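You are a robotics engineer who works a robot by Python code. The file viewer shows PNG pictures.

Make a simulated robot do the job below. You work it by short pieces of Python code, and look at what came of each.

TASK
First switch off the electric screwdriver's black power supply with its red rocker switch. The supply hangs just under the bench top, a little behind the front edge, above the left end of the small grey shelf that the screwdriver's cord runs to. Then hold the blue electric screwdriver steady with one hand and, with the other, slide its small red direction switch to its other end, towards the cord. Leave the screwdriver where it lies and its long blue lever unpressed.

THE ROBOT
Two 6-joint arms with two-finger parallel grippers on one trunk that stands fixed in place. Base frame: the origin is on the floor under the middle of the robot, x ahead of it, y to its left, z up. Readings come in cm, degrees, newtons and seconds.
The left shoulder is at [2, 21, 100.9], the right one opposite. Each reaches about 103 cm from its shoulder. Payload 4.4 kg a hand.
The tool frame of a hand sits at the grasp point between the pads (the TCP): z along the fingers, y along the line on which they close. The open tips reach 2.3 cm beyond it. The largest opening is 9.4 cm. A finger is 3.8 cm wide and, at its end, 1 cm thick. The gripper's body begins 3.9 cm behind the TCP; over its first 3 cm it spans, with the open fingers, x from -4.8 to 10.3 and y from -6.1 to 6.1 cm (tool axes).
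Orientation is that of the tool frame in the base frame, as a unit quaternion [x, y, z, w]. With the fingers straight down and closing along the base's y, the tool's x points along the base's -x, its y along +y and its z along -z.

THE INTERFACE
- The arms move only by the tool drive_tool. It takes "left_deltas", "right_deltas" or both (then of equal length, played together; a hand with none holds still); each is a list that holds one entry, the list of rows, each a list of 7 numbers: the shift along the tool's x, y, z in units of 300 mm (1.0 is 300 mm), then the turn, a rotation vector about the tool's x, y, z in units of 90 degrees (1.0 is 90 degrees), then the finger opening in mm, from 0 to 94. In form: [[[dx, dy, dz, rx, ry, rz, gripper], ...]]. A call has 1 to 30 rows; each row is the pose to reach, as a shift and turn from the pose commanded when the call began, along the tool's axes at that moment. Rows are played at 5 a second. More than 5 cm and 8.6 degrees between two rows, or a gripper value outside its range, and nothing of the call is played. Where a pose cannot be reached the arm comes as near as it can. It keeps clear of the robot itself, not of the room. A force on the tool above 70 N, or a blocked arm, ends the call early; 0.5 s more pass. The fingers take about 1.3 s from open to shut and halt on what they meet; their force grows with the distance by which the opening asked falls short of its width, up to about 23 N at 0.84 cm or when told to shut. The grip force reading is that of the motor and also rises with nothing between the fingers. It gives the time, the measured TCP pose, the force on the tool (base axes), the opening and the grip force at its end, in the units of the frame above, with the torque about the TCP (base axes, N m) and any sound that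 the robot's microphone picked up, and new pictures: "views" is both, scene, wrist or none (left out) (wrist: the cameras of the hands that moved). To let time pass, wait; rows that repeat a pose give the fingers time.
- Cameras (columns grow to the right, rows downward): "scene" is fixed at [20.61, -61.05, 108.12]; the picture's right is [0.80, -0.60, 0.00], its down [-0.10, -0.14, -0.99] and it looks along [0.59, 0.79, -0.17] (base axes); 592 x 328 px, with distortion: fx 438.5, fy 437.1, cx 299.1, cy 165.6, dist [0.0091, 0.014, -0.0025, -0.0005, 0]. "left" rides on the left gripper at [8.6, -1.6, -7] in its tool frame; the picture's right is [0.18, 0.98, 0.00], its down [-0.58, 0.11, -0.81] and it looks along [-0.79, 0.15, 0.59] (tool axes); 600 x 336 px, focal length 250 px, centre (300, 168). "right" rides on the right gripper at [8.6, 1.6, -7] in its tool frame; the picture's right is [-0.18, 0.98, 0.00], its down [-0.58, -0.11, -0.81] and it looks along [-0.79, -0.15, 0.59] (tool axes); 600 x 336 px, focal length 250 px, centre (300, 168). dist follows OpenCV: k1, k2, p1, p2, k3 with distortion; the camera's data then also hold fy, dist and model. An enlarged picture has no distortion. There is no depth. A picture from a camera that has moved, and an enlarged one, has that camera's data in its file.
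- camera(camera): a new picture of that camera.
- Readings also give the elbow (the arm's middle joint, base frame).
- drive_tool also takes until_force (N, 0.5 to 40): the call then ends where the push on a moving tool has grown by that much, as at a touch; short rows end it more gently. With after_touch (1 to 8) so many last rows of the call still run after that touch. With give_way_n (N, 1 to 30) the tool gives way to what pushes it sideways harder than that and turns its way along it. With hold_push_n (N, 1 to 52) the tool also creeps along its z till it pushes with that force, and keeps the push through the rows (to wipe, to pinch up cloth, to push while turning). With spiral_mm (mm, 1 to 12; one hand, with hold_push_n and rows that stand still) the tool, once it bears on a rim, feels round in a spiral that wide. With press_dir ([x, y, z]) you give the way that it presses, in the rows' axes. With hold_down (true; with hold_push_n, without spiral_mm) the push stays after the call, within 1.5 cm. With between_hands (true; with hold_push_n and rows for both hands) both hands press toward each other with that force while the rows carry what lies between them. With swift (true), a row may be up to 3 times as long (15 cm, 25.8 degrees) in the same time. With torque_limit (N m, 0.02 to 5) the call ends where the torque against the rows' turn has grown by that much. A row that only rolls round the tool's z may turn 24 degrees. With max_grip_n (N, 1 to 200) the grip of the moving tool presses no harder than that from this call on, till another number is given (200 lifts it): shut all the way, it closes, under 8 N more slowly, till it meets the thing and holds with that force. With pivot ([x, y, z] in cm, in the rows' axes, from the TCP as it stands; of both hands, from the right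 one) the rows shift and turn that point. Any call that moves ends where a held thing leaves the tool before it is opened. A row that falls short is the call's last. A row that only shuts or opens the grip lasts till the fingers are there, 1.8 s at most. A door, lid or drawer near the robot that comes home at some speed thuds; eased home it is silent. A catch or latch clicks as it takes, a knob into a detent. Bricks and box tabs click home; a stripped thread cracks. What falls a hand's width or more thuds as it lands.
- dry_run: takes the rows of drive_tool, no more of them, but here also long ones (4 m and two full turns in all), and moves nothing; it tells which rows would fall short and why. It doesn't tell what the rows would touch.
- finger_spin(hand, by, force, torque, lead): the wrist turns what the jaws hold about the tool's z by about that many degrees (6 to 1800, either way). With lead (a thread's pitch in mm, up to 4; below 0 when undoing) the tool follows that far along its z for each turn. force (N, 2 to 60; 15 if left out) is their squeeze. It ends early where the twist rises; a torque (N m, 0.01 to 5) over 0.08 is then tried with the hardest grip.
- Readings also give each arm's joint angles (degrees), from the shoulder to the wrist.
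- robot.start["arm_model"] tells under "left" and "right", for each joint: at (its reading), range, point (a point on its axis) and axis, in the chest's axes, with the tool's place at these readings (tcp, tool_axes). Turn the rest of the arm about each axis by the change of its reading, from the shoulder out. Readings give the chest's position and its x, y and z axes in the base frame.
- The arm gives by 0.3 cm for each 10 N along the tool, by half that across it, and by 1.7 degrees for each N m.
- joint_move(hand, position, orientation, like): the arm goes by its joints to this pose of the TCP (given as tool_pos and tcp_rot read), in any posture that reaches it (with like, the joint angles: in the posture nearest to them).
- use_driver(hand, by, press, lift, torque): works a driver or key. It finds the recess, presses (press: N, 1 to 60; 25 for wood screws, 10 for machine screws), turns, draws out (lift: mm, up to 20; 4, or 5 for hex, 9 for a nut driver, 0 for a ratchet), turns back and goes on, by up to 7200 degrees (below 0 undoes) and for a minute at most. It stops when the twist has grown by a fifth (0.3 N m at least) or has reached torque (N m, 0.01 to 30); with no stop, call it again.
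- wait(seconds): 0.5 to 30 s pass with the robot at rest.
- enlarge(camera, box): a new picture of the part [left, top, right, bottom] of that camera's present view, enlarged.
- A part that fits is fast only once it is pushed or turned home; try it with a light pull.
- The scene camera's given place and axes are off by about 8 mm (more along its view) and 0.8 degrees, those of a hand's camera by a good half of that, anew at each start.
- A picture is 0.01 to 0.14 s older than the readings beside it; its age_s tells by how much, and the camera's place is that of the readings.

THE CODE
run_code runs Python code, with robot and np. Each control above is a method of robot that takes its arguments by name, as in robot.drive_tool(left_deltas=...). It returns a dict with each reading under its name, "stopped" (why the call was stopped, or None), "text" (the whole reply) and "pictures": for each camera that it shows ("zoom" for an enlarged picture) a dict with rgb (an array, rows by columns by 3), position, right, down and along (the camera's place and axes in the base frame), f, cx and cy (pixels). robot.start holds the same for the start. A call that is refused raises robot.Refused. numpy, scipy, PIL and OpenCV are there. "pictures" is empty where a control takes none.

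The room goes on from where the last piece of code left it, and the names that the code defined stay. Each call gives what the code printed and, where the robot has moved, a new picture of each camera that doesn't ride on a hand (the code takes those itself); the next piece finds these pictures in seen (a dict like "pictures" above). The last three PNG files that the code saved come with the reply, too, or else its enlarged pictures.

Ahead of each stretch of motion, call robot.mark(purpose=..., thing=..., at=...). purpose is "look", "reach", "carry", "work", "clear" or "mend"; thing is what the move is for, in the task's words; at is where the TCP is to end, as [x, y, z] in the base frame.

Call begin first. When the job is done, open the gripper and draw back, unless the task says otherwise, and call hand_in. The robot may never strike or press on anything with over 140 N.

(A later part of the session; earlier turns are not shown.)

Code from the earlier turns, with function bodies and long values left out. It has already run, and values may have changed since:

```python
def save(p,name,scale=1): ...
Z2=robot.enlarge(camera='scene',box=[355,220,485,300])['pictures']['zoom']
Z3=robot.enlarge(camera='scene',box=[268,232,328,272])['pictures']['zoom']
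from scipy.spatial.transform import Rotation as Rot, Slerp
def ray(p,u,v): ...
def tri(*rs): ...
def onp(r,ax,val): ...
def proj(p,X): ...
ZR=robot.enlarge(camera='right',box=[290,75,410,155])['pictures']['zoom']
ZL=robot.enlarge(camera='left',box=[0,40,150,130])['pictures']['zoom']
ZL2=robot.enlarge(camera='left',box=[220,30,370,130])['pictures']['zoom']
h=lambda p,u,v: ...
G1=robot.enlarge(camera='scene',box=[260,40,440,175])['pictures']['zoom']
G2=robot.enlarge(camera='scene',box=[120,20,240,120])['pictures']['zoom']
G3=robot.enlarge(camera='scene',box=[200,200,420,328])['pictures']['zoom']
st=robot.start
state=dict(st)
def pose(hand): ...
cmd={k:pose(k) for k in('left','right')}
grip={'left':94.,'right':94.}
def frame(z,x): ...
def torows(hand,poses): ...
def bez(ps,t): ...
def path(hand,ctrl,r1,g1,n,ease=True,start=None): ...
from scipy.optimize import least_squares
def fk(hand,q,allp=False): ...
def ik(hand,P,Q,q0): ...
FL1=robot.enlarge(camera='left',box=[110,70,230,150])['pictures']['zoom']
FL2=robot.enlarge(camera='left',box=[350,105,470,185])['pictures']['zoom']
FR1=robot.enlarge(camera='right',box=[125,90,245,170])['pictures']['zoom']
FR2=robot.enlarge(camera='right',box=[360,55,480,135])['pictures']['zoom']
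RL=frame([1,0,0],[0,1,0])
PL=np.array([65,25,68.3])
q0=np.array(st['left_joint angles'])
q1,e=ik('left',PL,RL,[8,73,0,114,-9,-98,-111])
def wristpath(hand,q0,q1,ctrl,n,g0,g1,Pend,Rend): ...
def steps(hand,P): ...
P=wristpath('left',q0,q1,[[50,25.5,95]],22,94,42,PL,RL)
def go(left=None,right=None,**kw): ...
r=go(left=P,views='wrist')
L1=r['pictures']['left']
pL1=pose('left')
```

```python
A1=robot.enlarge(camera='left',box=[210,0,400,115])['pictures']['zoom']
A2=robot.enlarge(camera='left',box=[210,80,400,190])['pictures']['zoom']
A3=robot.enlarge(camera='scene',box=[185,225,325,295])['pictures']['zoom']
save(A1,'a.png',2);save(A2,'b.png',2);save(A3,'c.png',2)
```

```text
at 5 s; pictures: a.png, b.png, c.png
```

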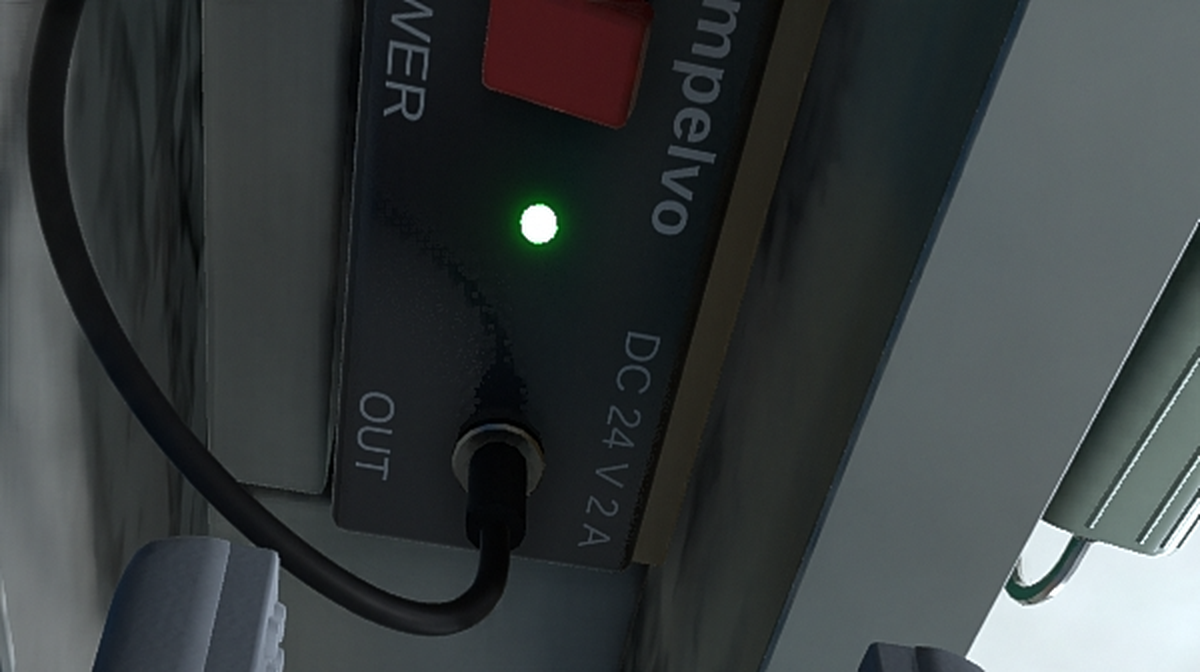

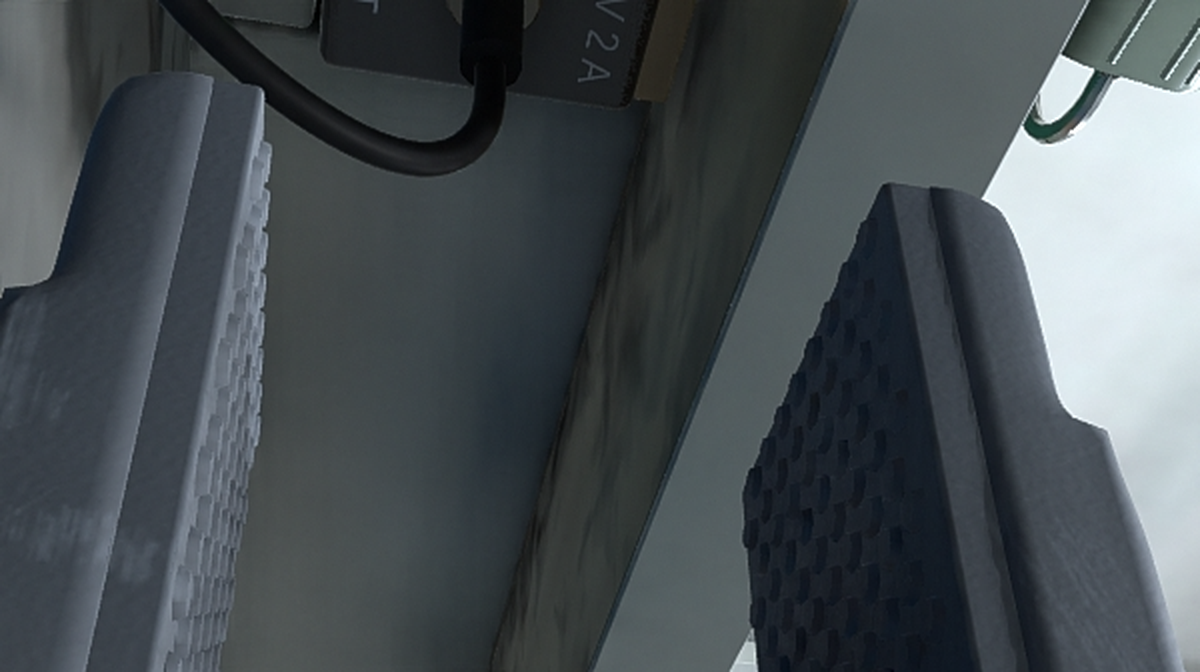

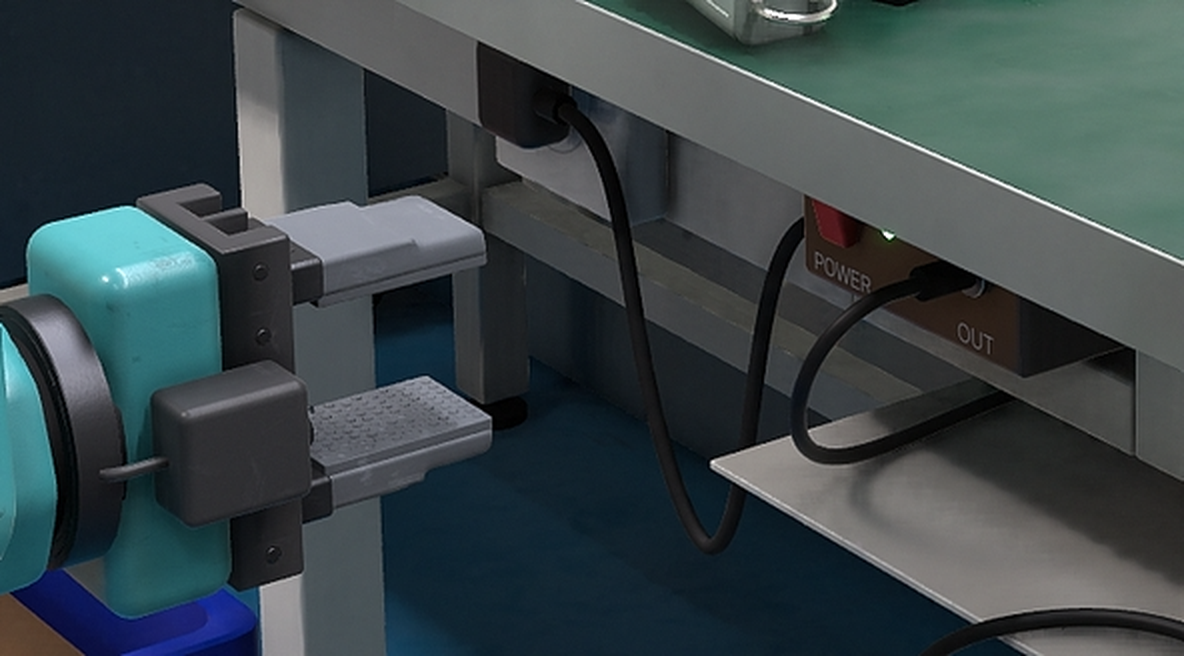

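```python
pL0=(np.array(st['left_tool_pos']),Rot.from_quat(st['left_tcp_rot'])); pR0=(np.array(st['right_tool_pos']),Rot.from_quat(st['right_tcp_rot']))
# (cam, pic, u, v, pose, sx, ytool)
KN=[('s',G1,236,283.5,pR0,1,4.7),('s',G1,285,276.5,pR0,-1,4.7),('s',G1,364.5,306,pR0,1,-4.7),
('s',G2,270.5,274,pL0,1,4.7),('s',G2,325,273,pL0,-1,4.7),
('s',A3,214,188,pL1,1,-2.13),('s',A3,245.5,209.5,pL1,-1,-2.13),('s',A3,242.5,132,pL1,-1,2.13),
('l',FL1,368,62,pL0,1,-4.7),('l',FL1,419,316,pL0,-1,-4.7),('l',FL2,278,54,pL0,1,4.7),('l',FL2,137,255,pL0,-1,4.7),
('l',A2,131,44,pL1,1,-2.13),('l',A2,444,92,pL1,1,2.13),('l',A2,371.5,245,pL1,-1,2.13),
('r',FR1,302,54,pR0,1,-4.7),('r',FR1,445,263,pR0,-1,-4.7),('r',FR2,218,53,pR0,1,4.7),('r',FR2,175,315,pR0,-1,4.7)]
TP={'screw1':[('s',Z2,314,171),('r',ZR,325.5,198.5),('l',ZL,62.5,143)],
'screw2':[('s',Z2,223,138),('r',ZR,454.5,181.5),('l',ZL,190,162)],
'tip':[('s',Z2,56,75),('l',ZL,500,220)],
'tape':[('s',Z2,291,297),('r',ZR,201.5,36.5)],
'shelf':[('s',A3,355,231.5),('l',ZL2,261,49.5)],
'BR':[('s',Z3,360,276),('l',A1,167.5,263.5)],
'O':[('s',Z3,304,235),('l',A1,188.5,204)],
'R':[('s',Z3,210,188),('l',A1,202.5,52.5)],
'rockBR':[('s',Z3,190,153),('l',A1,242,42.5)]}
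ED=[('r',ZR,0,67),('r',ZR,415,.5),('l',ZL,225,.5),('l',ZL2,0,112.5),('l',ZL2,599.5,207.5),('s',Z2,0,174),('s',Z2,350,325),('s',Z3,135,0),('s',Z3,591,200),('l',A1,599,112),('l',A1,486,321)]
def corr(p,c):
    M=np.c_[p['right'],p['down'],p['along']]
    M2=M@Rot.from_rotvec(np.radians(c[3:])).as_matrix()
    q=dict(p);q['position']=p['position']+M@c[:3];q['right'],q['down'],q['along']=M2.T;return q
def BA():
    global CAL,PT,EDGE,PAD
    names=list(TP)
    x0=np.r_[np.zeros(18),1.8,2.25,74.7,0,76,np.concatenate([tri(*[ray(p,u,v) for c,p,u,v in TP[n]])[0] for n in names])]
    def f(x):
        C={'s':x[:6],'l':x[6:12],'r':x[12:18]};w,zt,a,b,zb=x[18:23]
        res=[x[:6]/[.6,.6,1,.6,.6,.6],x[6:18]/.4,[(w-1.85)/.1,(zt-2.3)/.1,b/.02]]
        def e(c,p,u,v,X,s):
            o,d=ray(corr(p,C[c]),u,v);return np.cross(X-o,d)/s
        for c,p,u,v,ps,sx,y in KN: res.append(e(c,p,u,v,ps[0]+ps[1].apply([sx*w,y,zt]),.12 if c=='s' else .04))
        for i,n in enumerate(names):
            for c,p,u,v in TP[n]: res.append(e(c,p,u,v,x[23+3*i:26+3*i],.1))
        for c,p,u,v in ED:
            o,d=ray(corr(p,C[c]),u,v);n=np.cross(d,[b,1,0]);res.append([(np.array([a,0,zb])-o)@n/np.linalg.norm(n)/.1])
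        return np.concatenate(res)
    s=least_squares(f,x0);x=s.x
    CAL={'s':x[:6],'l':x[6:12],'r':x[12:18]};PT={n:x[23+3*i:26+3*i] for i,n in enumerate(names)};PAD=x[18:20];EDGE=x[20:23]
    print('cost',s.cost,len(s.fun),np.abs(s.fun).max(),CAL,PAD,EDGE,EDGE[1]);print(PT)
BA()
cr=lambda c,p,u,v: ray(corr(p,CAL[c]),u,v)
xf=PT['R'][0]
print('LED',onp(cr('l',A1,269.5,112),0,xf-.1),'top',onp(cr('l',A1,313,285),0,xf))
yr=PT['rockBR'][1]
print('rock top right',onp(cr('l',A1,312,64),1,yr),'rock BL',onp(cr('s',Z3,168,146),0,PT['rockBR'][0]))
print('apron',onp(cr('l',A1,513,0),0,EDGE[0]),onp(cr('l',A1,384,335),0,EDGE[0]))
print('loop',tri(cr('l',ZL2,162.5,51.5),cr('s',G3,218.5,180)))
```

```text
cost 48.85000801579936 149 4.577933591834422 {'s': array([ 0.17,  0.41, -1.39, -0.21,  0.15,  0.86]), 'l': array([ 0.13, -0.51,  0.42,  0.14, -0.21,  0.07]), 'r': array([0.34, 0.22, 0.4 , 0.18, 0.2 , 0.2 ])} [1.82 2.27] [75.07 -0.   74.83] -0.003789150145618167
{'screw1': array([ 81.8 , -16.72,  77.24]), 'screw2': array([ 81.83, -11.74,  77.25]), 'tip': array([83.36,  0.47, 76.59]), 'tape': array([ 75.11, -20.8 ,  74.99]), 'shelf': array([76.7 , 26.33, 60.98]), 'BR': array([81.2 , 16.83, 65.57]), 'O': array([81.07, 19.39, 66.11]), 'R': array([81.02, 24.18, 66.15]), 'rockBR': array([80.7 , 24.77, 67.2 ])}
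LED [80.92 22.93 68.23] top [81.02 16.95 70.84]
rock top right [80.2  24.77 69.11] rock BL [80.7  25.98 67.1 ]
apron [75.07 28.76 72.14] [75.07 20.11 72.12]
loop (array([76.01, 20.51, 64.63]), [0.01, 0.01])
at 5 s; pictures: none, as the robot has not moved
```

```python
cmd['left']=(pose('left')[0],RL)
robot.mark(purpose='reach',thing="power supply's red rocker switch",at=[75,25.4,66.5])
P=path('left',[[70,25.4,66.5],[75,25.4,66.5]],RL,42,7)
r=go(left=P,views='wrist')
L2=r['pictures']['left'];save(L2,'a.png',2);pL2=pose('left')
B1=robot.enlarge(camera='left',box=[230,30,420,145])['pictures']['zoom']
B3=robot.enlarge(camera='scene',box=[245,228,325,283])['pictures']['zoom']
save(B1,'b.png',2);save(B3,'c.png',2)
```

```text
time: 6.6
left_tool_pos: [74.94, 25.62, 66.66]
left_tcp_rot: [0.5, 0.5, 0.5, 0.501]
left_ft_force: [-0.5, -0.9, -0.2]
left_wrist_torque: [0.04, -0.01, 0.02]
left_grip_width: 4.27
left_gripper_force: 0.1
left_joint angles: [9.3, 78.5, 0.0, 93.2, -9.6, -81.9, -108.6]
left_elbow: [47.97, 29.92, 103.17]
right_tool_pos: [59.86, -22.46, 101.05]
right_tcp_rot: [0.0, 1.0, 0.001, -0.001]
right_ft_force: [-0.7, 0.7, -0.2]
right_wrist_torque: [0.02, 0.01, -0.01]
right_grip_width: 9.42
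right_gripper_force: 0.1
right_joint angles: [-10.9, 29.5, 0.0, 105.9, -25.5, 51.5, 28.2]
right_elbow: [28.02, -29.92, 138.87]
left joints allow a turn about the tool's z of: [60.0, -280.0]
chest position: [0.01, 0.01, 100.94]
chest axes: [[1.0, 0.0, 0.0], [0.0, 1.0, 0.0], [0.0, 0.0, 1.0]]
at 7 s; pictures: scene, a.png, b.png, c.png
```

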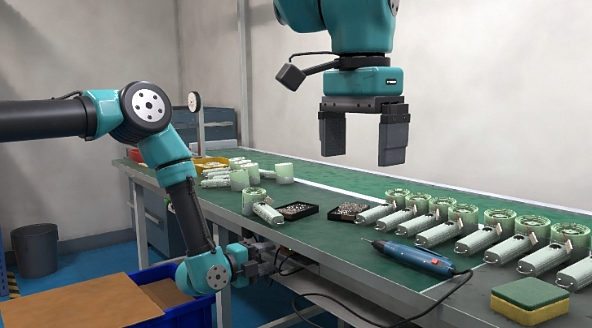

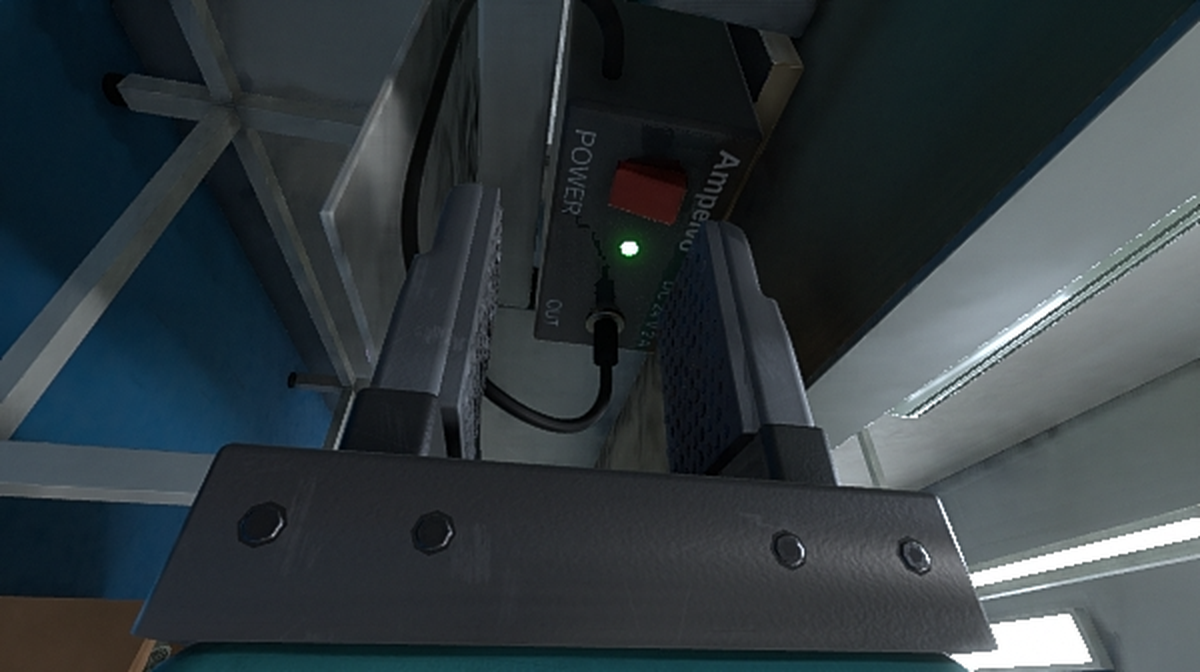

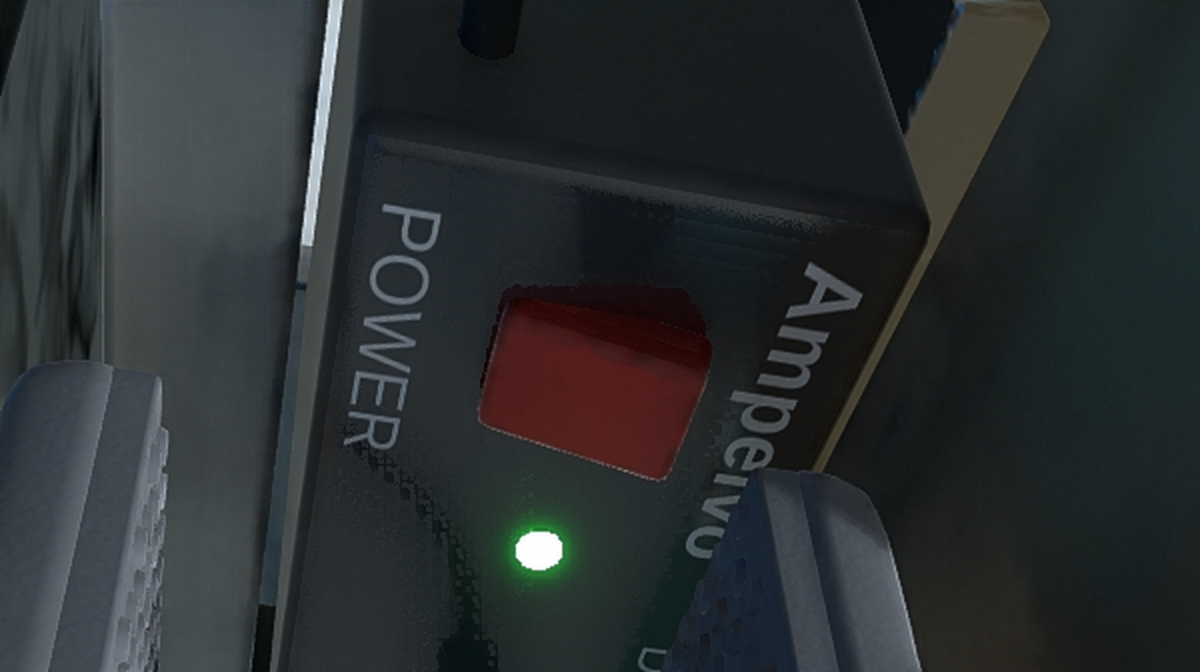

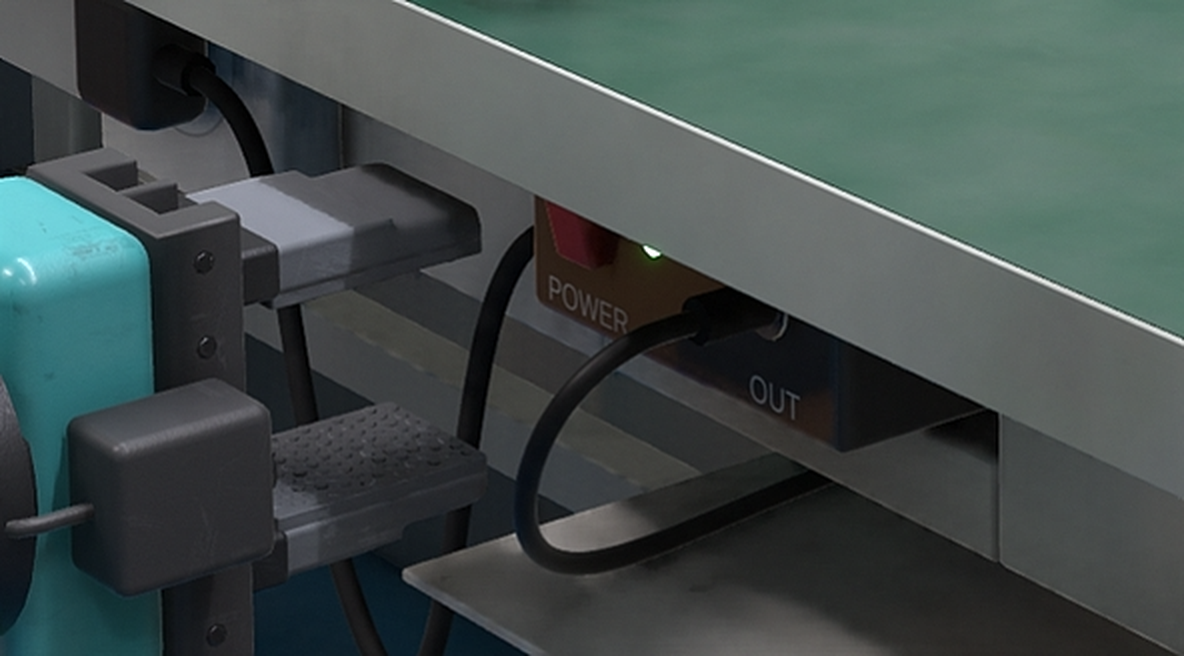

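```python
KN+= [('s',B3,195,201,pL2,1,-2.13),('s',B3,243,229,pL2,-1,-2.13),('s',B3,240,126,pL2,-1,2.13)]
TP['R'].append(('l',B1,186,215)); TP['rockBR'].append(('l',B1,239,211))
TP['rockTR']=[('l',A1,312,64),('l',B1,332,240)]
TP['LED']=[('l',A1,269.5,112),('l',B1,269.5,275)]
TP['shelf'].append(('l',L2,165,107)); TP['BR'].append(('l',L2,267.5,169))
BA()
print('TL',onp(cr('l',B1,354,187),0,PT['rockTR'][0]),'BL',onp(cr('l',B1,256,150),0,PT['rockBR'][0]))
```

```text
cost 55.95739616766774 182 4.527446341227496 {'s': array([ 0.17,  0.42, -1.37, -0.19,  0.15,  0.85]), 'l': array([ 0.11, -0.51,  0.42,  0.1 , -0.09,  0.06]), 'r': array([0.31, 0.22, 0.39, 0.13, 0.3 , 0.23])} [1.82 2.26] [75.09 -0.   74.85] -0.004231025901033779
{'screw1': array([ 81.9 , -16.64,  77.2 ]), 'screw2': array([ 81.92, -11.66,  77.22]), 'tip': array([83.43,  0.55, 76.57]), 'tape': array([ 75.16, -20.75,  74.98]), 'shelf': array([76.81, 26.48, 60.85]), 'BR': array([81.19, 16.81, 65.56]), 'O': array([81.06, 19.38, 66.14]), 'R': array([81.02, 24.17, 66.13]), 'rockBR': array([80.7 , 24.75, 67.17]), 'rockTR': array([80.3 , 24.68, 69.09]), 'LED': array([80.94, 22.88, 68.21])}
TL [80.3  25.99 69.06] BL [80.7  26.18 67.1 ]
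at 7 s; pictures: none, as the robot has not moved
```

```python
cmd['left']=(pose('left')[0],RL)
robot.mark(purpose='work',thing="power supply's red rocker switch",at=[78.5,25.4,66.5])
xs=[75.45,75.95,76.45,76.95,77.4,77.7,77.9,78.05,78.2,78.35,78.5,78.65,78.8,78.9,79.0]
P=[(np.array([x,25.62-.22*min(1,(i+1)/4),66.66-.16*min(1,(i+1)/4)]),RL,42) for i,x in enumerate(xs)]
P+=[(np.array([x,25.4,66.5]),RL,42) for x in (77.8,76.0)]
r=go(left=P,until_force=8,after_touch=2,views='wrist')
C1=robot.enlarge(camera='left',box=[230,30,420,145])['pictures']['zoom']
C3=robot.enlarge(camera='scene',box=[245,228,325,283])['pictures']['zoom']
save(C1,'b.png',2);save(C3,'c.png',2)
```

```text
time: 10.3
left_tool_pos: [75.07, 25.24, 66.34]
left_tcp_rot: [0.498, 0.499, 0.501, 0.502]
left_ft_force: [-0.3, -0.1, 0.8]
left_wrist_torque: [0.03, -0.03, -0.01]
left_grip_width: 4.27
left_gripper_force: 0.1
left_joint angles: [9.0, 79.0, 0.0, 92.6, -9.2, -82.0, -108.6]
left_elbow: [48.34, 29.61, 102.97]
right_tool_pos: [59.86, -22.49, 101.05]
right_tcp_rot: [0.0, 1.0, 0.001, -0.001]
right_ft_force: [-0.3, -0.6, 0.3]
right_wrist_torque: [0.01, 0.01, 0.0]
right_grip_width: 9.42
right_gripper_force: 0.1
right_joint angles: [-10.9, 29.5, 0.0, 105.9, -25.5, 51.5, 28.1]
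right_elbow: [28.02, -29.92, 138.87]
left joints allow a turn about the tool's z of: [60.0, -280.0]
a touch in row 11; it went on from row 16
chest position: [0.01, 0.01, 100.94]
chest axes: [[1.0, 0.0, 0.0], [0.0, 1.0, 0.0], [0.0, 0.0, 1.0]]
heard: click, click
at 10 s; pictures: scene, b.png, c.png
```

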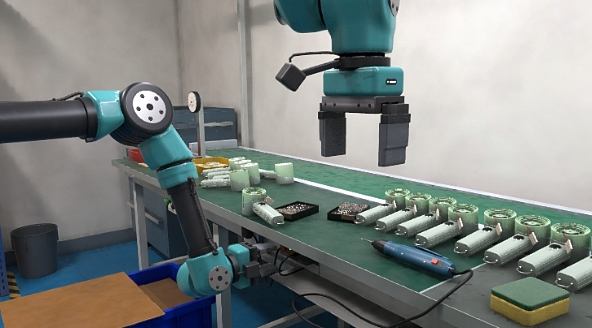

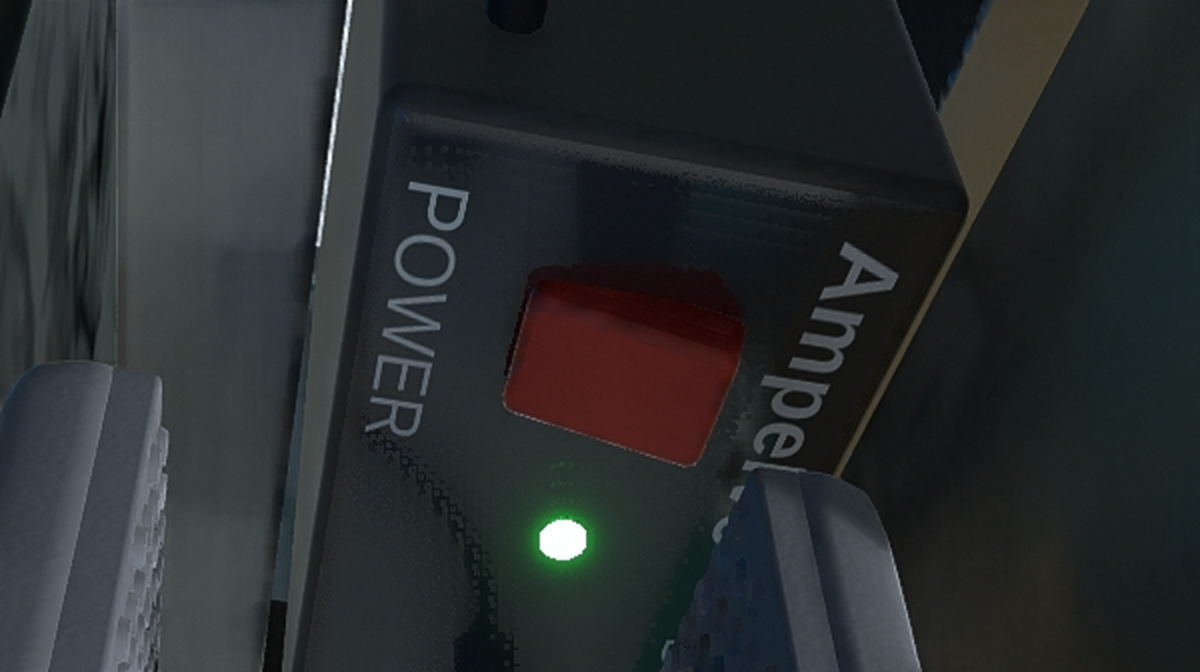

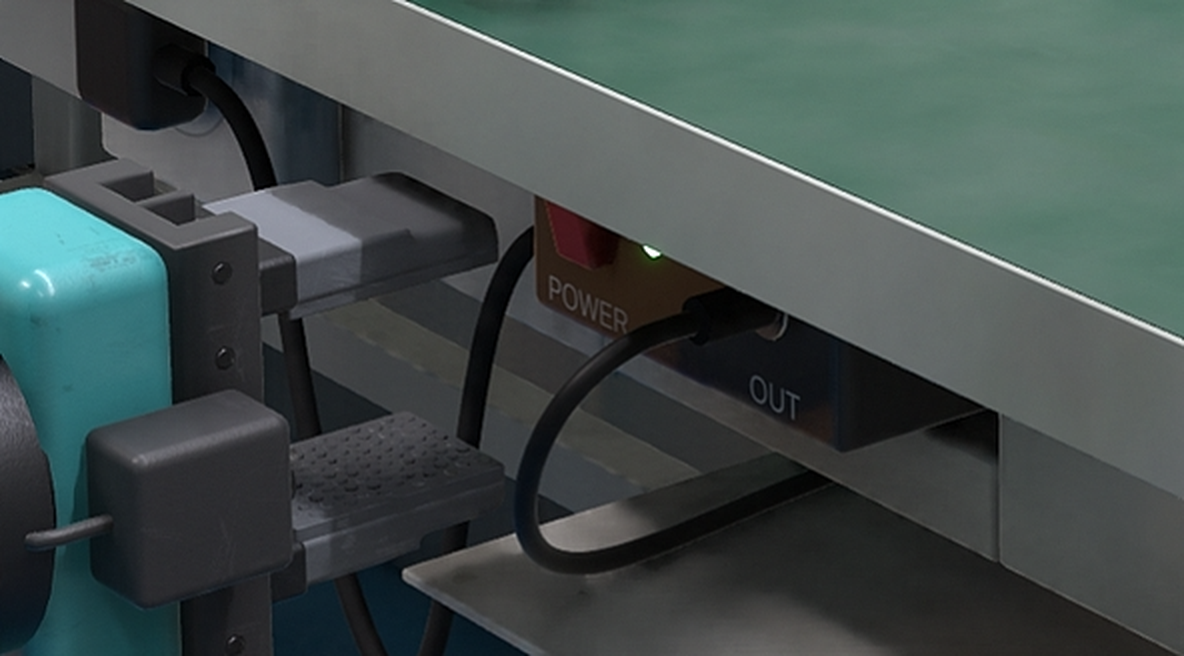

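```python
cmd['left']=(pose('left')[0],RL)
robot.mark(purpose='mend',thing="power supply's red rocker switch",at=[78.5,25.4,66.7])
xs=[75.55,76.0,76.45,76.9,77.35,77.7,77.9,78.05,78.2,78.35,78.5,78.6,78.7,78.8,78.9,79.0]
P=[(np.array([x,25.24+.12*min(1,(i+1)/4),66.34+.36*min(1,(i+1)/4)]),RL,42) for i,x in enumerate(xs)]
r=go(left=P,until_force=16,views='wrist')
C1=robot.enlarge(camera='left',box=[230,60,420,175])['pictures']['zoom']
C3=robot.enlarge(camera='scene',box=[245,228,325,283])['pictures']['zoom']
save(C1,'b.png',2);save(C3,'c.png',2)
```

```text
time: 14.0
left_tool_pos: [78.24, 25.37, 66.78]
left_tcp_rot: [0.497, 0.499, 0.501, 0.503]
left_ft_force: [-1.0, -0.1, 0.3]
left_wrist_torque: [0.02, -0.08, 0.01]
left_grip_width: 4.34
left_gripper_force: 0.3
left_joint angles: [8.6, 79.9, 0.0, 86.9, -9.0, -77.4, -107.9]
left_elbow: [48.03, 28.85, 102.47]
right_tool_pos: [59.85, -22.51, 101.05]
right_tcp_rot: [0.0, 1.0, 0.001, -0.001]
right_ft_force: [0.7, 0.7, -0.1]
right_wrist_torque: [0.02, 0.02, 0.01]
right_grip_width: 9.42
right_gripper_force: 0.0
right_joint angles: [-10.9, 29.5, 0.0, 105.9, -25.5, 51.5, 28.2]
right_elbow: [28.02, -29.92, 138.87]
left joints allow a turn about the tool's z of: [60.0, -280.0]
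chest position: [0.01, 0.01, 100.94]
chest axes: [[1.0, -0.0002, 0.0], [0.0002, 1.0, 0.0], [0.0, 0.0, 1.0]]
heard: click
stopped in row 16 (left hand): the force on the tool changed by as much as was asked; the commanded pose now lies on the row's line, as far along as the tool got
at 14 s; pictures: scene, b.png, c.png
```

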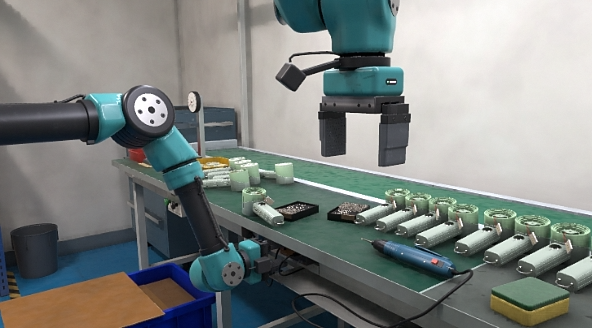

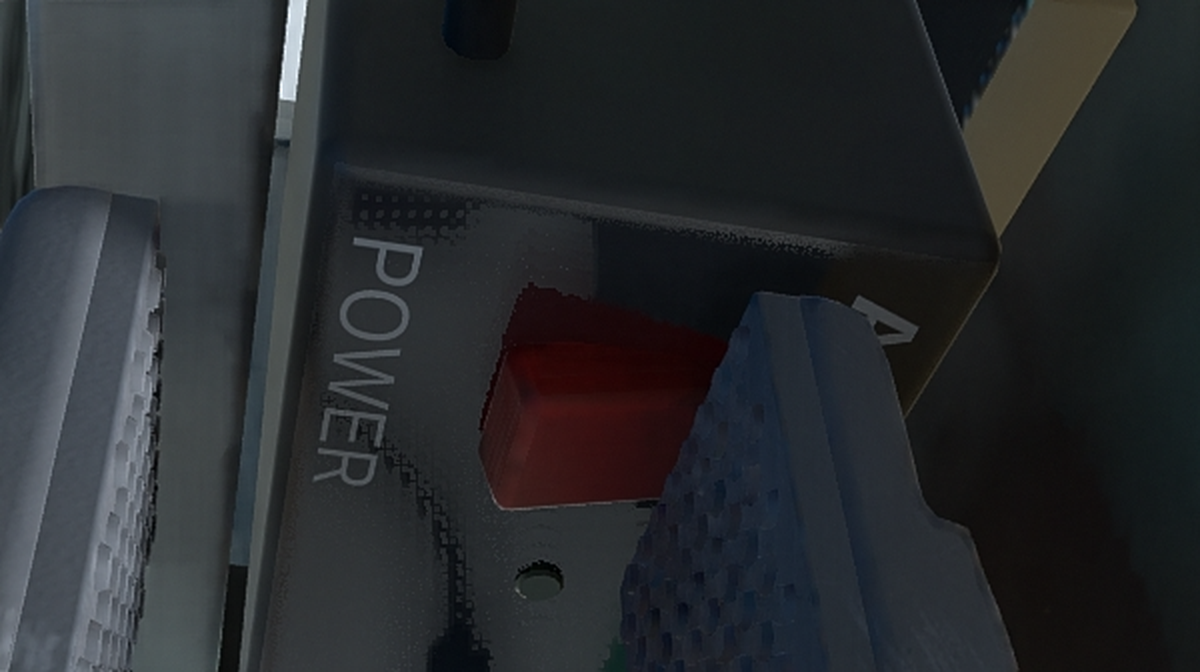

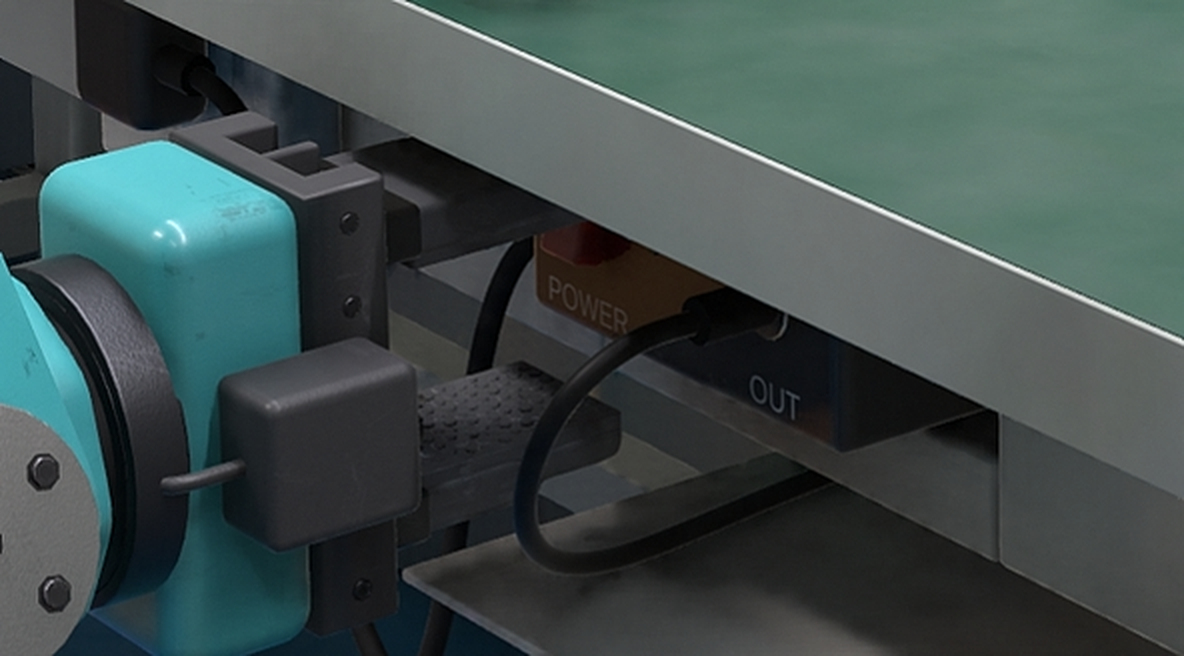

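```python
D1=robot.enlarge(camera='scene',box=[366,232,466,287])['pictures']['zoom']
D2=robot.enlarge(camera='scene',box=[412,245,462,275])['pictures']['zoom']
D3=robot.enlarge(camera='right',box=[320,105,400,150])['pictures']['zoom']
save(D1,'a.png',2);save(D2,'b.png',2);save(D3,'c.png',2)
```

```text
at 14 s; pictures: a.png, b.png, c.png
```

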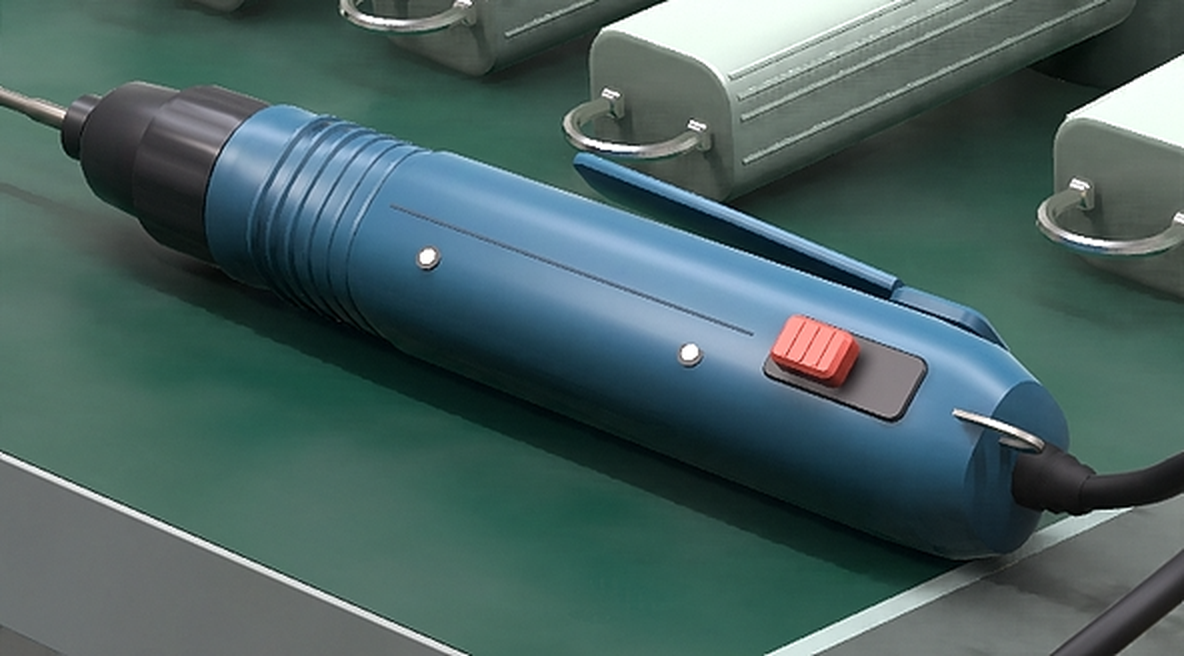

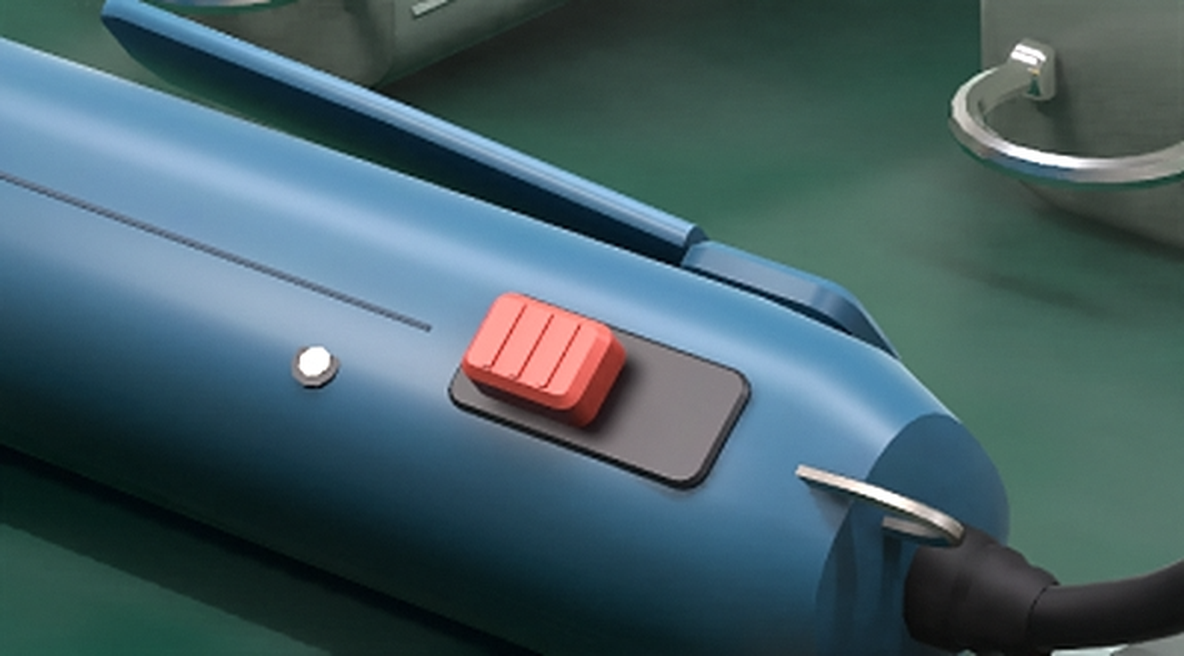

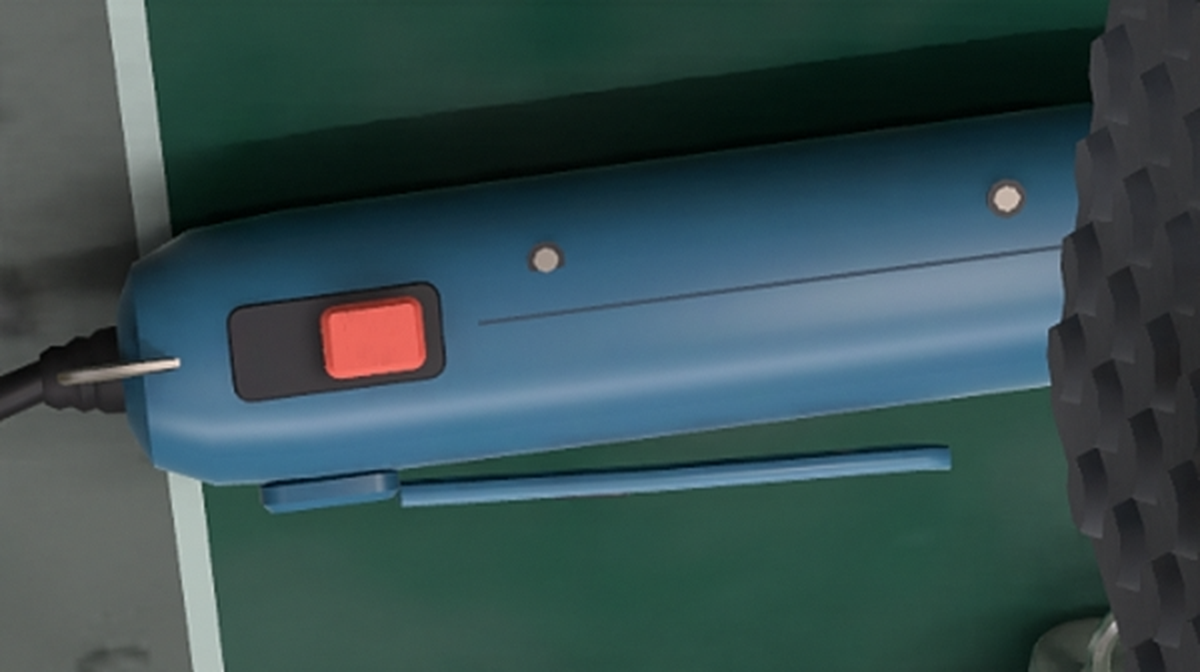

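```python
TP['seamB']=[('s',D1,376.5,167.5),('r',D3,239.5,162),('l',ZL,41,154.5)]
TP['seamF']=[('s',D1,195,103),('l',ZL,218,179)]
TP['sw']=[('s',D2,268,174),('r',D3,188,170)]
TP['lever']=[('s',D1,290,77),('r',D3,475,231),('l',ZL,199,227)]
TP['ring']=[('s',D2,399,235),('r',D3,90,181.5)]
BA()
H=lambda c,p,u,v:cr(c,p,u/2,v/2)
print('plate',tri(H('s',D2,447,397),H('r',D3,436,282)),tri(H('s',D2,697,491),H('r',D3,228,308)),tri(H('s',D2,753,377),H('r',D3,238,402)))
print('knob',tri(H('s',D2,460,363),H('r',D3,419,298)),tri(H('s',D2,505,291),H('r',D3,427,368)),tri(H('s',D2,575,404),H('r',D3,325,310)),tri(H('s',D2,613,330),H('r',D3,332,380)))
print('back centre',tri(H('s',D1,1017,468),H('r',D3,133,368)))
SIL=[H('r',D3,400,194),H('r',D3,1050,107),H('r',D3,500,456),H('r',D3,1040,386),H('s',D1,500,172),H('s',D1,780,266),H('s',D1,450,372),H('s',D1,850,528),H('l',ZL,100,246),H('l',ZL,450,296),H('l',ZL,250,404),H('l',ZL,450,430)]
def f(x):
    a=np.array([x[0],-15,x[1]]);d=np.array([x[2],1,0]);o=[]
    for p,v in SIL:
        n=np.cross(v,d);o.append(abs((a-p)@n)/np.linalg.norm(n)-x[3])
    return o
s=least_squares(f,[83.4,76.6,0,1.7]);print(s.x,s.x[2],s.fun)
for n,uv in dict(rib0=(465,360),rib1=(560,375),blueend=(620,385),black1=(705,400),black2=(795,410)).items(): print(n,onp(H('l',ZL,*uv),2,77.7))
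print('fan loops',[onp(H('l',ZL,*uv),2,76.7) for uv in((205,582),(465,613),(735,586))])
```

```text
cost 56.12071802459075 218 4.52598543421862 {'s': array([ 0.17,  0.42, -1.37, -0.19,  0.15,  0.85]), 'l': array([ 0.11, -0.51,  0.42,  0.09, -0.1 ,  0.05]), 'r': array([0.31, 0.22, 0.39, 0.15, 0.31, 0.23])} [1.82 2.26] [75.09 -0.   74.85] -0.004063558257410055
{'screw1': array([ 81.9 , -16.64,  77.21]), 'screw2': array([ 81.91, -11.66,  77.22]), 'tip': array([83.43,  0.55, 76.57]), 'tape': array([ 75.16, -20.75,  74.98]), 'shelf': array([76.82, 26.48, 60.85]), 'BR': array([81.19, 16.81, 65.56]), 'O': array([81.06, 19.38, 66.14]), 'R': array([81.02, 24.17, 66.13]), 'rockBR': array([80.7 , 24.75, 67.17]), 'rockTR': array([80.31, 24.68, 69.09]), 'LED': array([80.94, 22.88, 68.21]), 'seamB': array([ 82.31, -17.45,  77.67]), 'seamF': array([ 82.33, -10.53,  77.64]), 'sw': array([ 82.1 , -18.61,  77.93]), 'lever': array([ 84.82, -12.26,  78.38]), 'ring': array([ 82.47, -20.79,  77.51])}
plate (array([ 81.96, -17.87,  77.3 ]), [0.01, 0.01]) (array([ 81.99, -20.19,  77.26]), [0.02, 0.02]) (array([ 82.69, -20.19,  78.03]), [0.0, 0.0])
knob (array([ 81.78, -18.1 ,  77.71]), [0.01, 0.01]) (array([ 82.4 , -18.08,  78.17]), [0.01, 0.01]) (array([ 81.82, -19.15,  77.68]), [0.03, 0.03]) (array([ 82.37, -19.13,  78.18]), [0.01, 0.01])
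back centre (array([ 83.33, -21.33,  76.6 ]), [0.03, 0.03])
[83.53 76.46  0.    1.58] 0.001771788614205189 [ 0.   -0.03 -0.01 -0.02  0.05  0.08  0.05  0.07 -0.05 -0.05 -0.04 -0.06]
rib0 [82.22 -9.87 77.7 ]
rib1 [82.28 -7.97 77.7 ]
blueend [82.33 -6.76 77.7 ]
black1 [82.43 -5.04 77.7 ]
black2 [82.36 -3.11 77.7 ]
fan loops [array([ 92.08, -21.48,  76.7 ]), array([ 92.08, -15.4 ,  76.7 ]), array([89.71, -7.86, 76.7 ])]
at 14 s; pictures: none, as the robot has not moved
```

```python
cmd['left']=(pose('left')[0],RL)
robot.mark(purpose='clear',thing="power supply's red rocker switch",at=[69,25.2,67.6])
P=path('left',[[72,25.37,66.75],[69,25.2,67.6]],RL,42,6)
r=go(left=P,views='wrist')
save(r['pictures']['left'],'a.png',2)
a,b=np.radians(15),np.radians(9)
Ry=Rot.from_rotvec([0,-b,0])
RG=frame(Ry.apply([0,-np.sin(a),-np.cos(a)]),Ry.apply([0,np.cos(a),-np.sin(a)]));nG=Ry.apply([0,0,-1])
PG=np.array([83.45,-8.0,76.55])-1.92*nG; PG0=PG-RG.apply([0,0,5.5])
q0=np.array(state['left_joint angles'])
print(PG,PG0,ik('left',PG,RG,[-20,60,0,50,-20,50,-60]))
q1,e=ik('left',PG0,RG,[-20,60,0,50,-20,50,-60]);print(q1,e)
P=wristpath('left',q0,q1,[[49,24,88],[58,8,106]],26,42,54,PG0,RG)
print(steps('left',P))
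print(robot.dry_run(left_deltas=[torows('left',P)])['text'])
```

```text
time: 15.7
left_tool_pos: [69.13, 25.23, 67.24]
left_tcp_rot: [0.499, 0.499, 0.501, 0.502]
left_ft_force: [0.2, -0.4, 0.6]
left_wrist_torque: [0.02, -0.01, -0.01]
left_grip_width: 4.3
left_gripper_force: 0.1
left_joint angles: [9.7, 76.4, 0.0, 104.2, -9.8, -90.9, -110.0]
left_elbow: [47.66, 30.48, 104.67]
right_tool_pos: [59.81, -22.68, 101.03]
right_tcp_rot: [0.0, 1.0, 0.001, -0.001]
right_ft_force: [-0.6, 0.4, -0.7]
right_wrist_torque: [0.01, -0.01, -0.04]
right_grip_width: 9.42
right_gripper_force: 0.0
right_joint angles: [-10.9, 29.5, 0.0, 105.9, -25.5, 51.5, 28.1]
right_elbow: [28.02, -29.92, 138.87]
left joints allow a turn about the tool's z of: [60.0, -280.0]
chest position: [0.01, 0.01, 100.94]
chest axes: [[1.0, 0.0, 0.0], [0.0, 1.0, 0.0], [0.0, 0.0, 1.0]]
[83.15 -8.   78.45] [82.32 -6.58 83.69] (array([-19.89,  82.64,   0.  ,  40.05,  -9.64,  51.14, -67.18]), 0.0)
[-20.4   75.69   0.    47.41  -9.77  50.8  -66.55] 0.0
1 [   9.12   74.89    0.    105.86   -9.8   -87.87 -109.07] [71.26 24.56 67.83]
2 [   8.37   73.13    0.    107.69   -9.8   -84.26 -107.96] [71.03 23.7  68.27]
3 [   7.43   71.16    0.    109.6    -9.8   -80.11 -106.69] [70.71 22.66 68.83]
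4 [   6.28   69.03    0.    111.49   -9.8   -75.49 -105.27] [70.33 21.43 69.52]
5 [   4.92   66.77    0.    113.26   -9.79  -70.42 -103.72] [69.87 20.02 70.33]
6 [   3.35   64.46    0.    114.81   -9.79  -64.97 -102.05] [69.37 18.47 71.26]
7 [   1.59   62.13    0.    116.04   -9.79  -59.18 -100.27] [68.85 16.79 72.32]
8 [ -0.34  59.87   0.   116.87  -9.79 -53.11 -98.41] [68.35 15.04 73.47]
9 [ -2.39  57.73   0.   117.22  -9.79 -46.78 -96.47] [67.92 13.23 74.69]
10 [ -4.51  55.81   0.   117.03  -9.79 -40.27 -94.47] [67.58 11.42 75.94]
11 [ -6.64  54.17   0.   116.25  -9.79 -33.61 -92.43] [67.39  9.63 77.18]
12 [ -8.73  52.89   0.   114.87  -9.78 -26.86 -90.36] [67.36  7.89 78.37]
13 [-10.72  52.02   0.   112.87  -9.78 -20.05 -88.27] [67.51  6.22 79.48]
14 [-12.55  51.61   0.   110.29  -9.78 -13.25 -86.19] [67.86  4.63 80.46]
15 [-14.2   51.67   0.   107.14  -9.78  -6.49 -84.12] [68.4   3.14 81.3 ]
16 [-15.64  52.21   0.   103.47  -9.78   0.17 -82.07] [69.12  1.75 81.98]
17 [-16.87  53.19   0.    99.32  -9.78   6.68 -80.08] [70.01  0.46 82.49]
18 [-17.88  54.61   0.    94.73  -9.77  13.   -78.14] [71.07 -0.72 82.84]
19 [-18.69  56.4    0.    89.75  -9.77  19.08 -76.27] [72.26 -1.8  83.02]
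20 [-19.31  58.54   0.    84.41  -9.77  24.87 -74.5 ] [73.57 -2.79 83.06]
21 [-19.76  60.97   0.    78.76  -9.77  30.32 -72.83] [74.99 -3.69 82.97]
22 [-20.07  63.64   0.    72.83  -9.77  35.38 -71.27] [76.48 -4.51 82.77]
23 [-20.27  66.51   0.    66.67  -9.77  40.01 -69.85] [78.02 -5.27 82.49]
24 [-20.37  69.52   0.    60.33  -9.77  44.15 -68.58] [79.59 -5.96 82.16]
25 [-20.41  72.61   0.    53.87  -9.77  47.77 -67.48] [81.15 -6.6  81.81]
26 [-20.4   75.69   0.    47.41  -9.77  50.8  -66.55] [82.67 -7.17 81.5 ]
(np.float64(2.226775286255023), np.float64(5.004148438120456))
every row is in reach
at 16 s; pictures: scene, a.png
```

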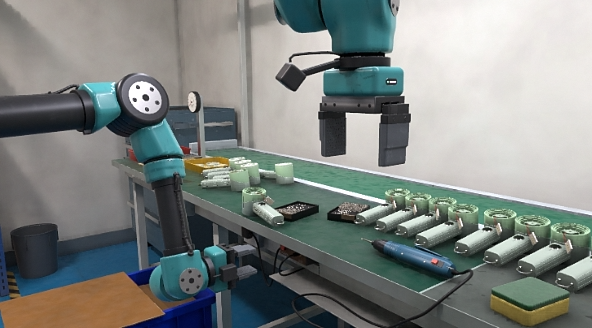

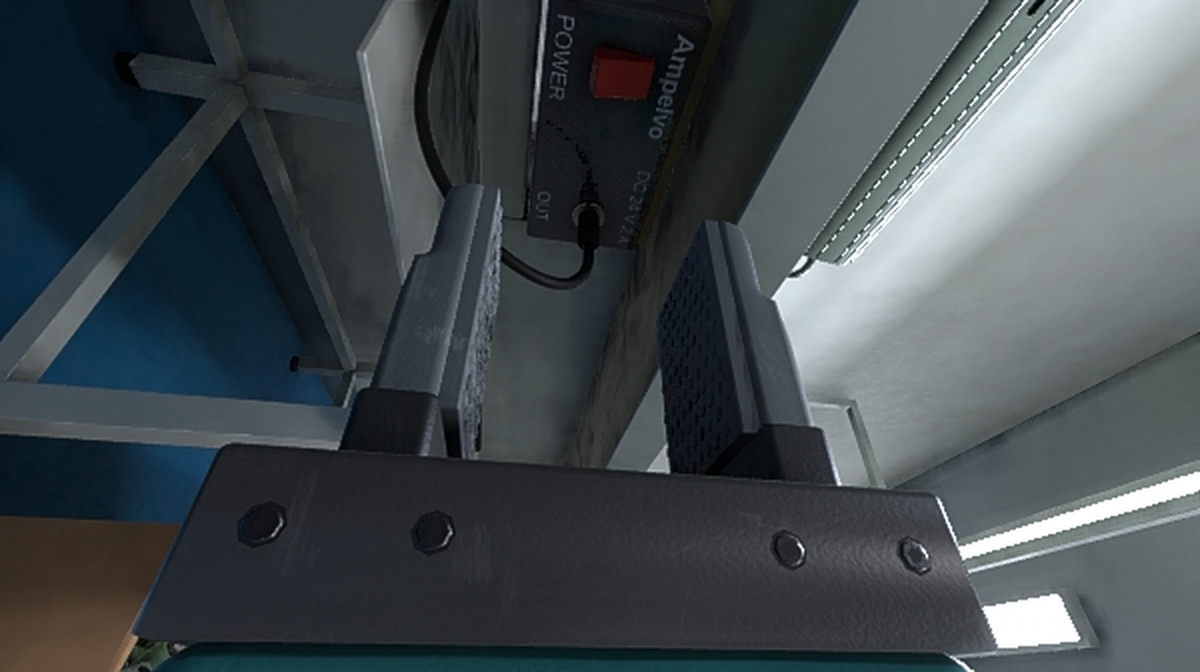

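```python
import io,contextlib
with contextlib.redirect_stdout(io.StringIO()):
    P=wristpath('left',q0,q1,[[49,24,89],[58,8,107]],20,42,54,PG0,RG)
t=robot.dry_run(left_deltas=[torows('left',P)])['text'];print(steps('left',P),t)
if 'every row' in t:
    robot.mark(purpose='reach',thing='blue electric screwdriver',at=[float(v) for v in PG0])
    r=go(left=P,views='wrist')
    L3=r['pictures']['left'];pL3=pose('left');save(L3,'a.png',2)
    E1=robot.enlarge(camera='scene',box=[350,205,490,290])['pictures']['zoom'];save(E1,'b.png',2)
```

```text
(np.float64(2.9310882381474648), np.float64(6.431208720866037)) every row is in reach
time: 20.0
left_tool_pos: [82.49, -6.52, 83.53]
left_tcp_rot: [0.707, 0.691, -0.038, 0.145]
left_ft_force: [-0.5, 0.1, 0.0]
left_wrist_torque: [-0.01, -0.01, -0.04]
left_grip_width: 5.2
left_gripper_force: 0.1
left_joint angles: [-20.3, 75.9, 0.0, 46.9, -9.7, 51.3, -66.8]
left_elbow: [45.33, 8.27, 113.19]
right_tool_pos: [59.8, -22.67, 101.03]
right_tcp_rot: [0.0, 1.0, 0.001, -0.001]
right_ft_force: [-0.8, 0.0, 0.2]
right_wrist_torque: [-0.02, 0.02, 0.03]
right_grip_width: 9.42
right_gripper_force: 0.0
right_joint angles: [-10.9, 29.5, 0.0, 105.9, -25.5, 51.5, 28.1]
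right_elbow: [28.02, -29.92, 138.87]
left joints allow a turn about the tool's z of: [100.0, -240.0]
chest position: [0.01, 0.01, 100.94]
chest axes: [[1.0, 0.0001, 0.0], [-0.0001, 1.0, 0.0], [0.0, 0.0, 1.0]]
at 20 s; pictures: scene, a.png, b.png
```

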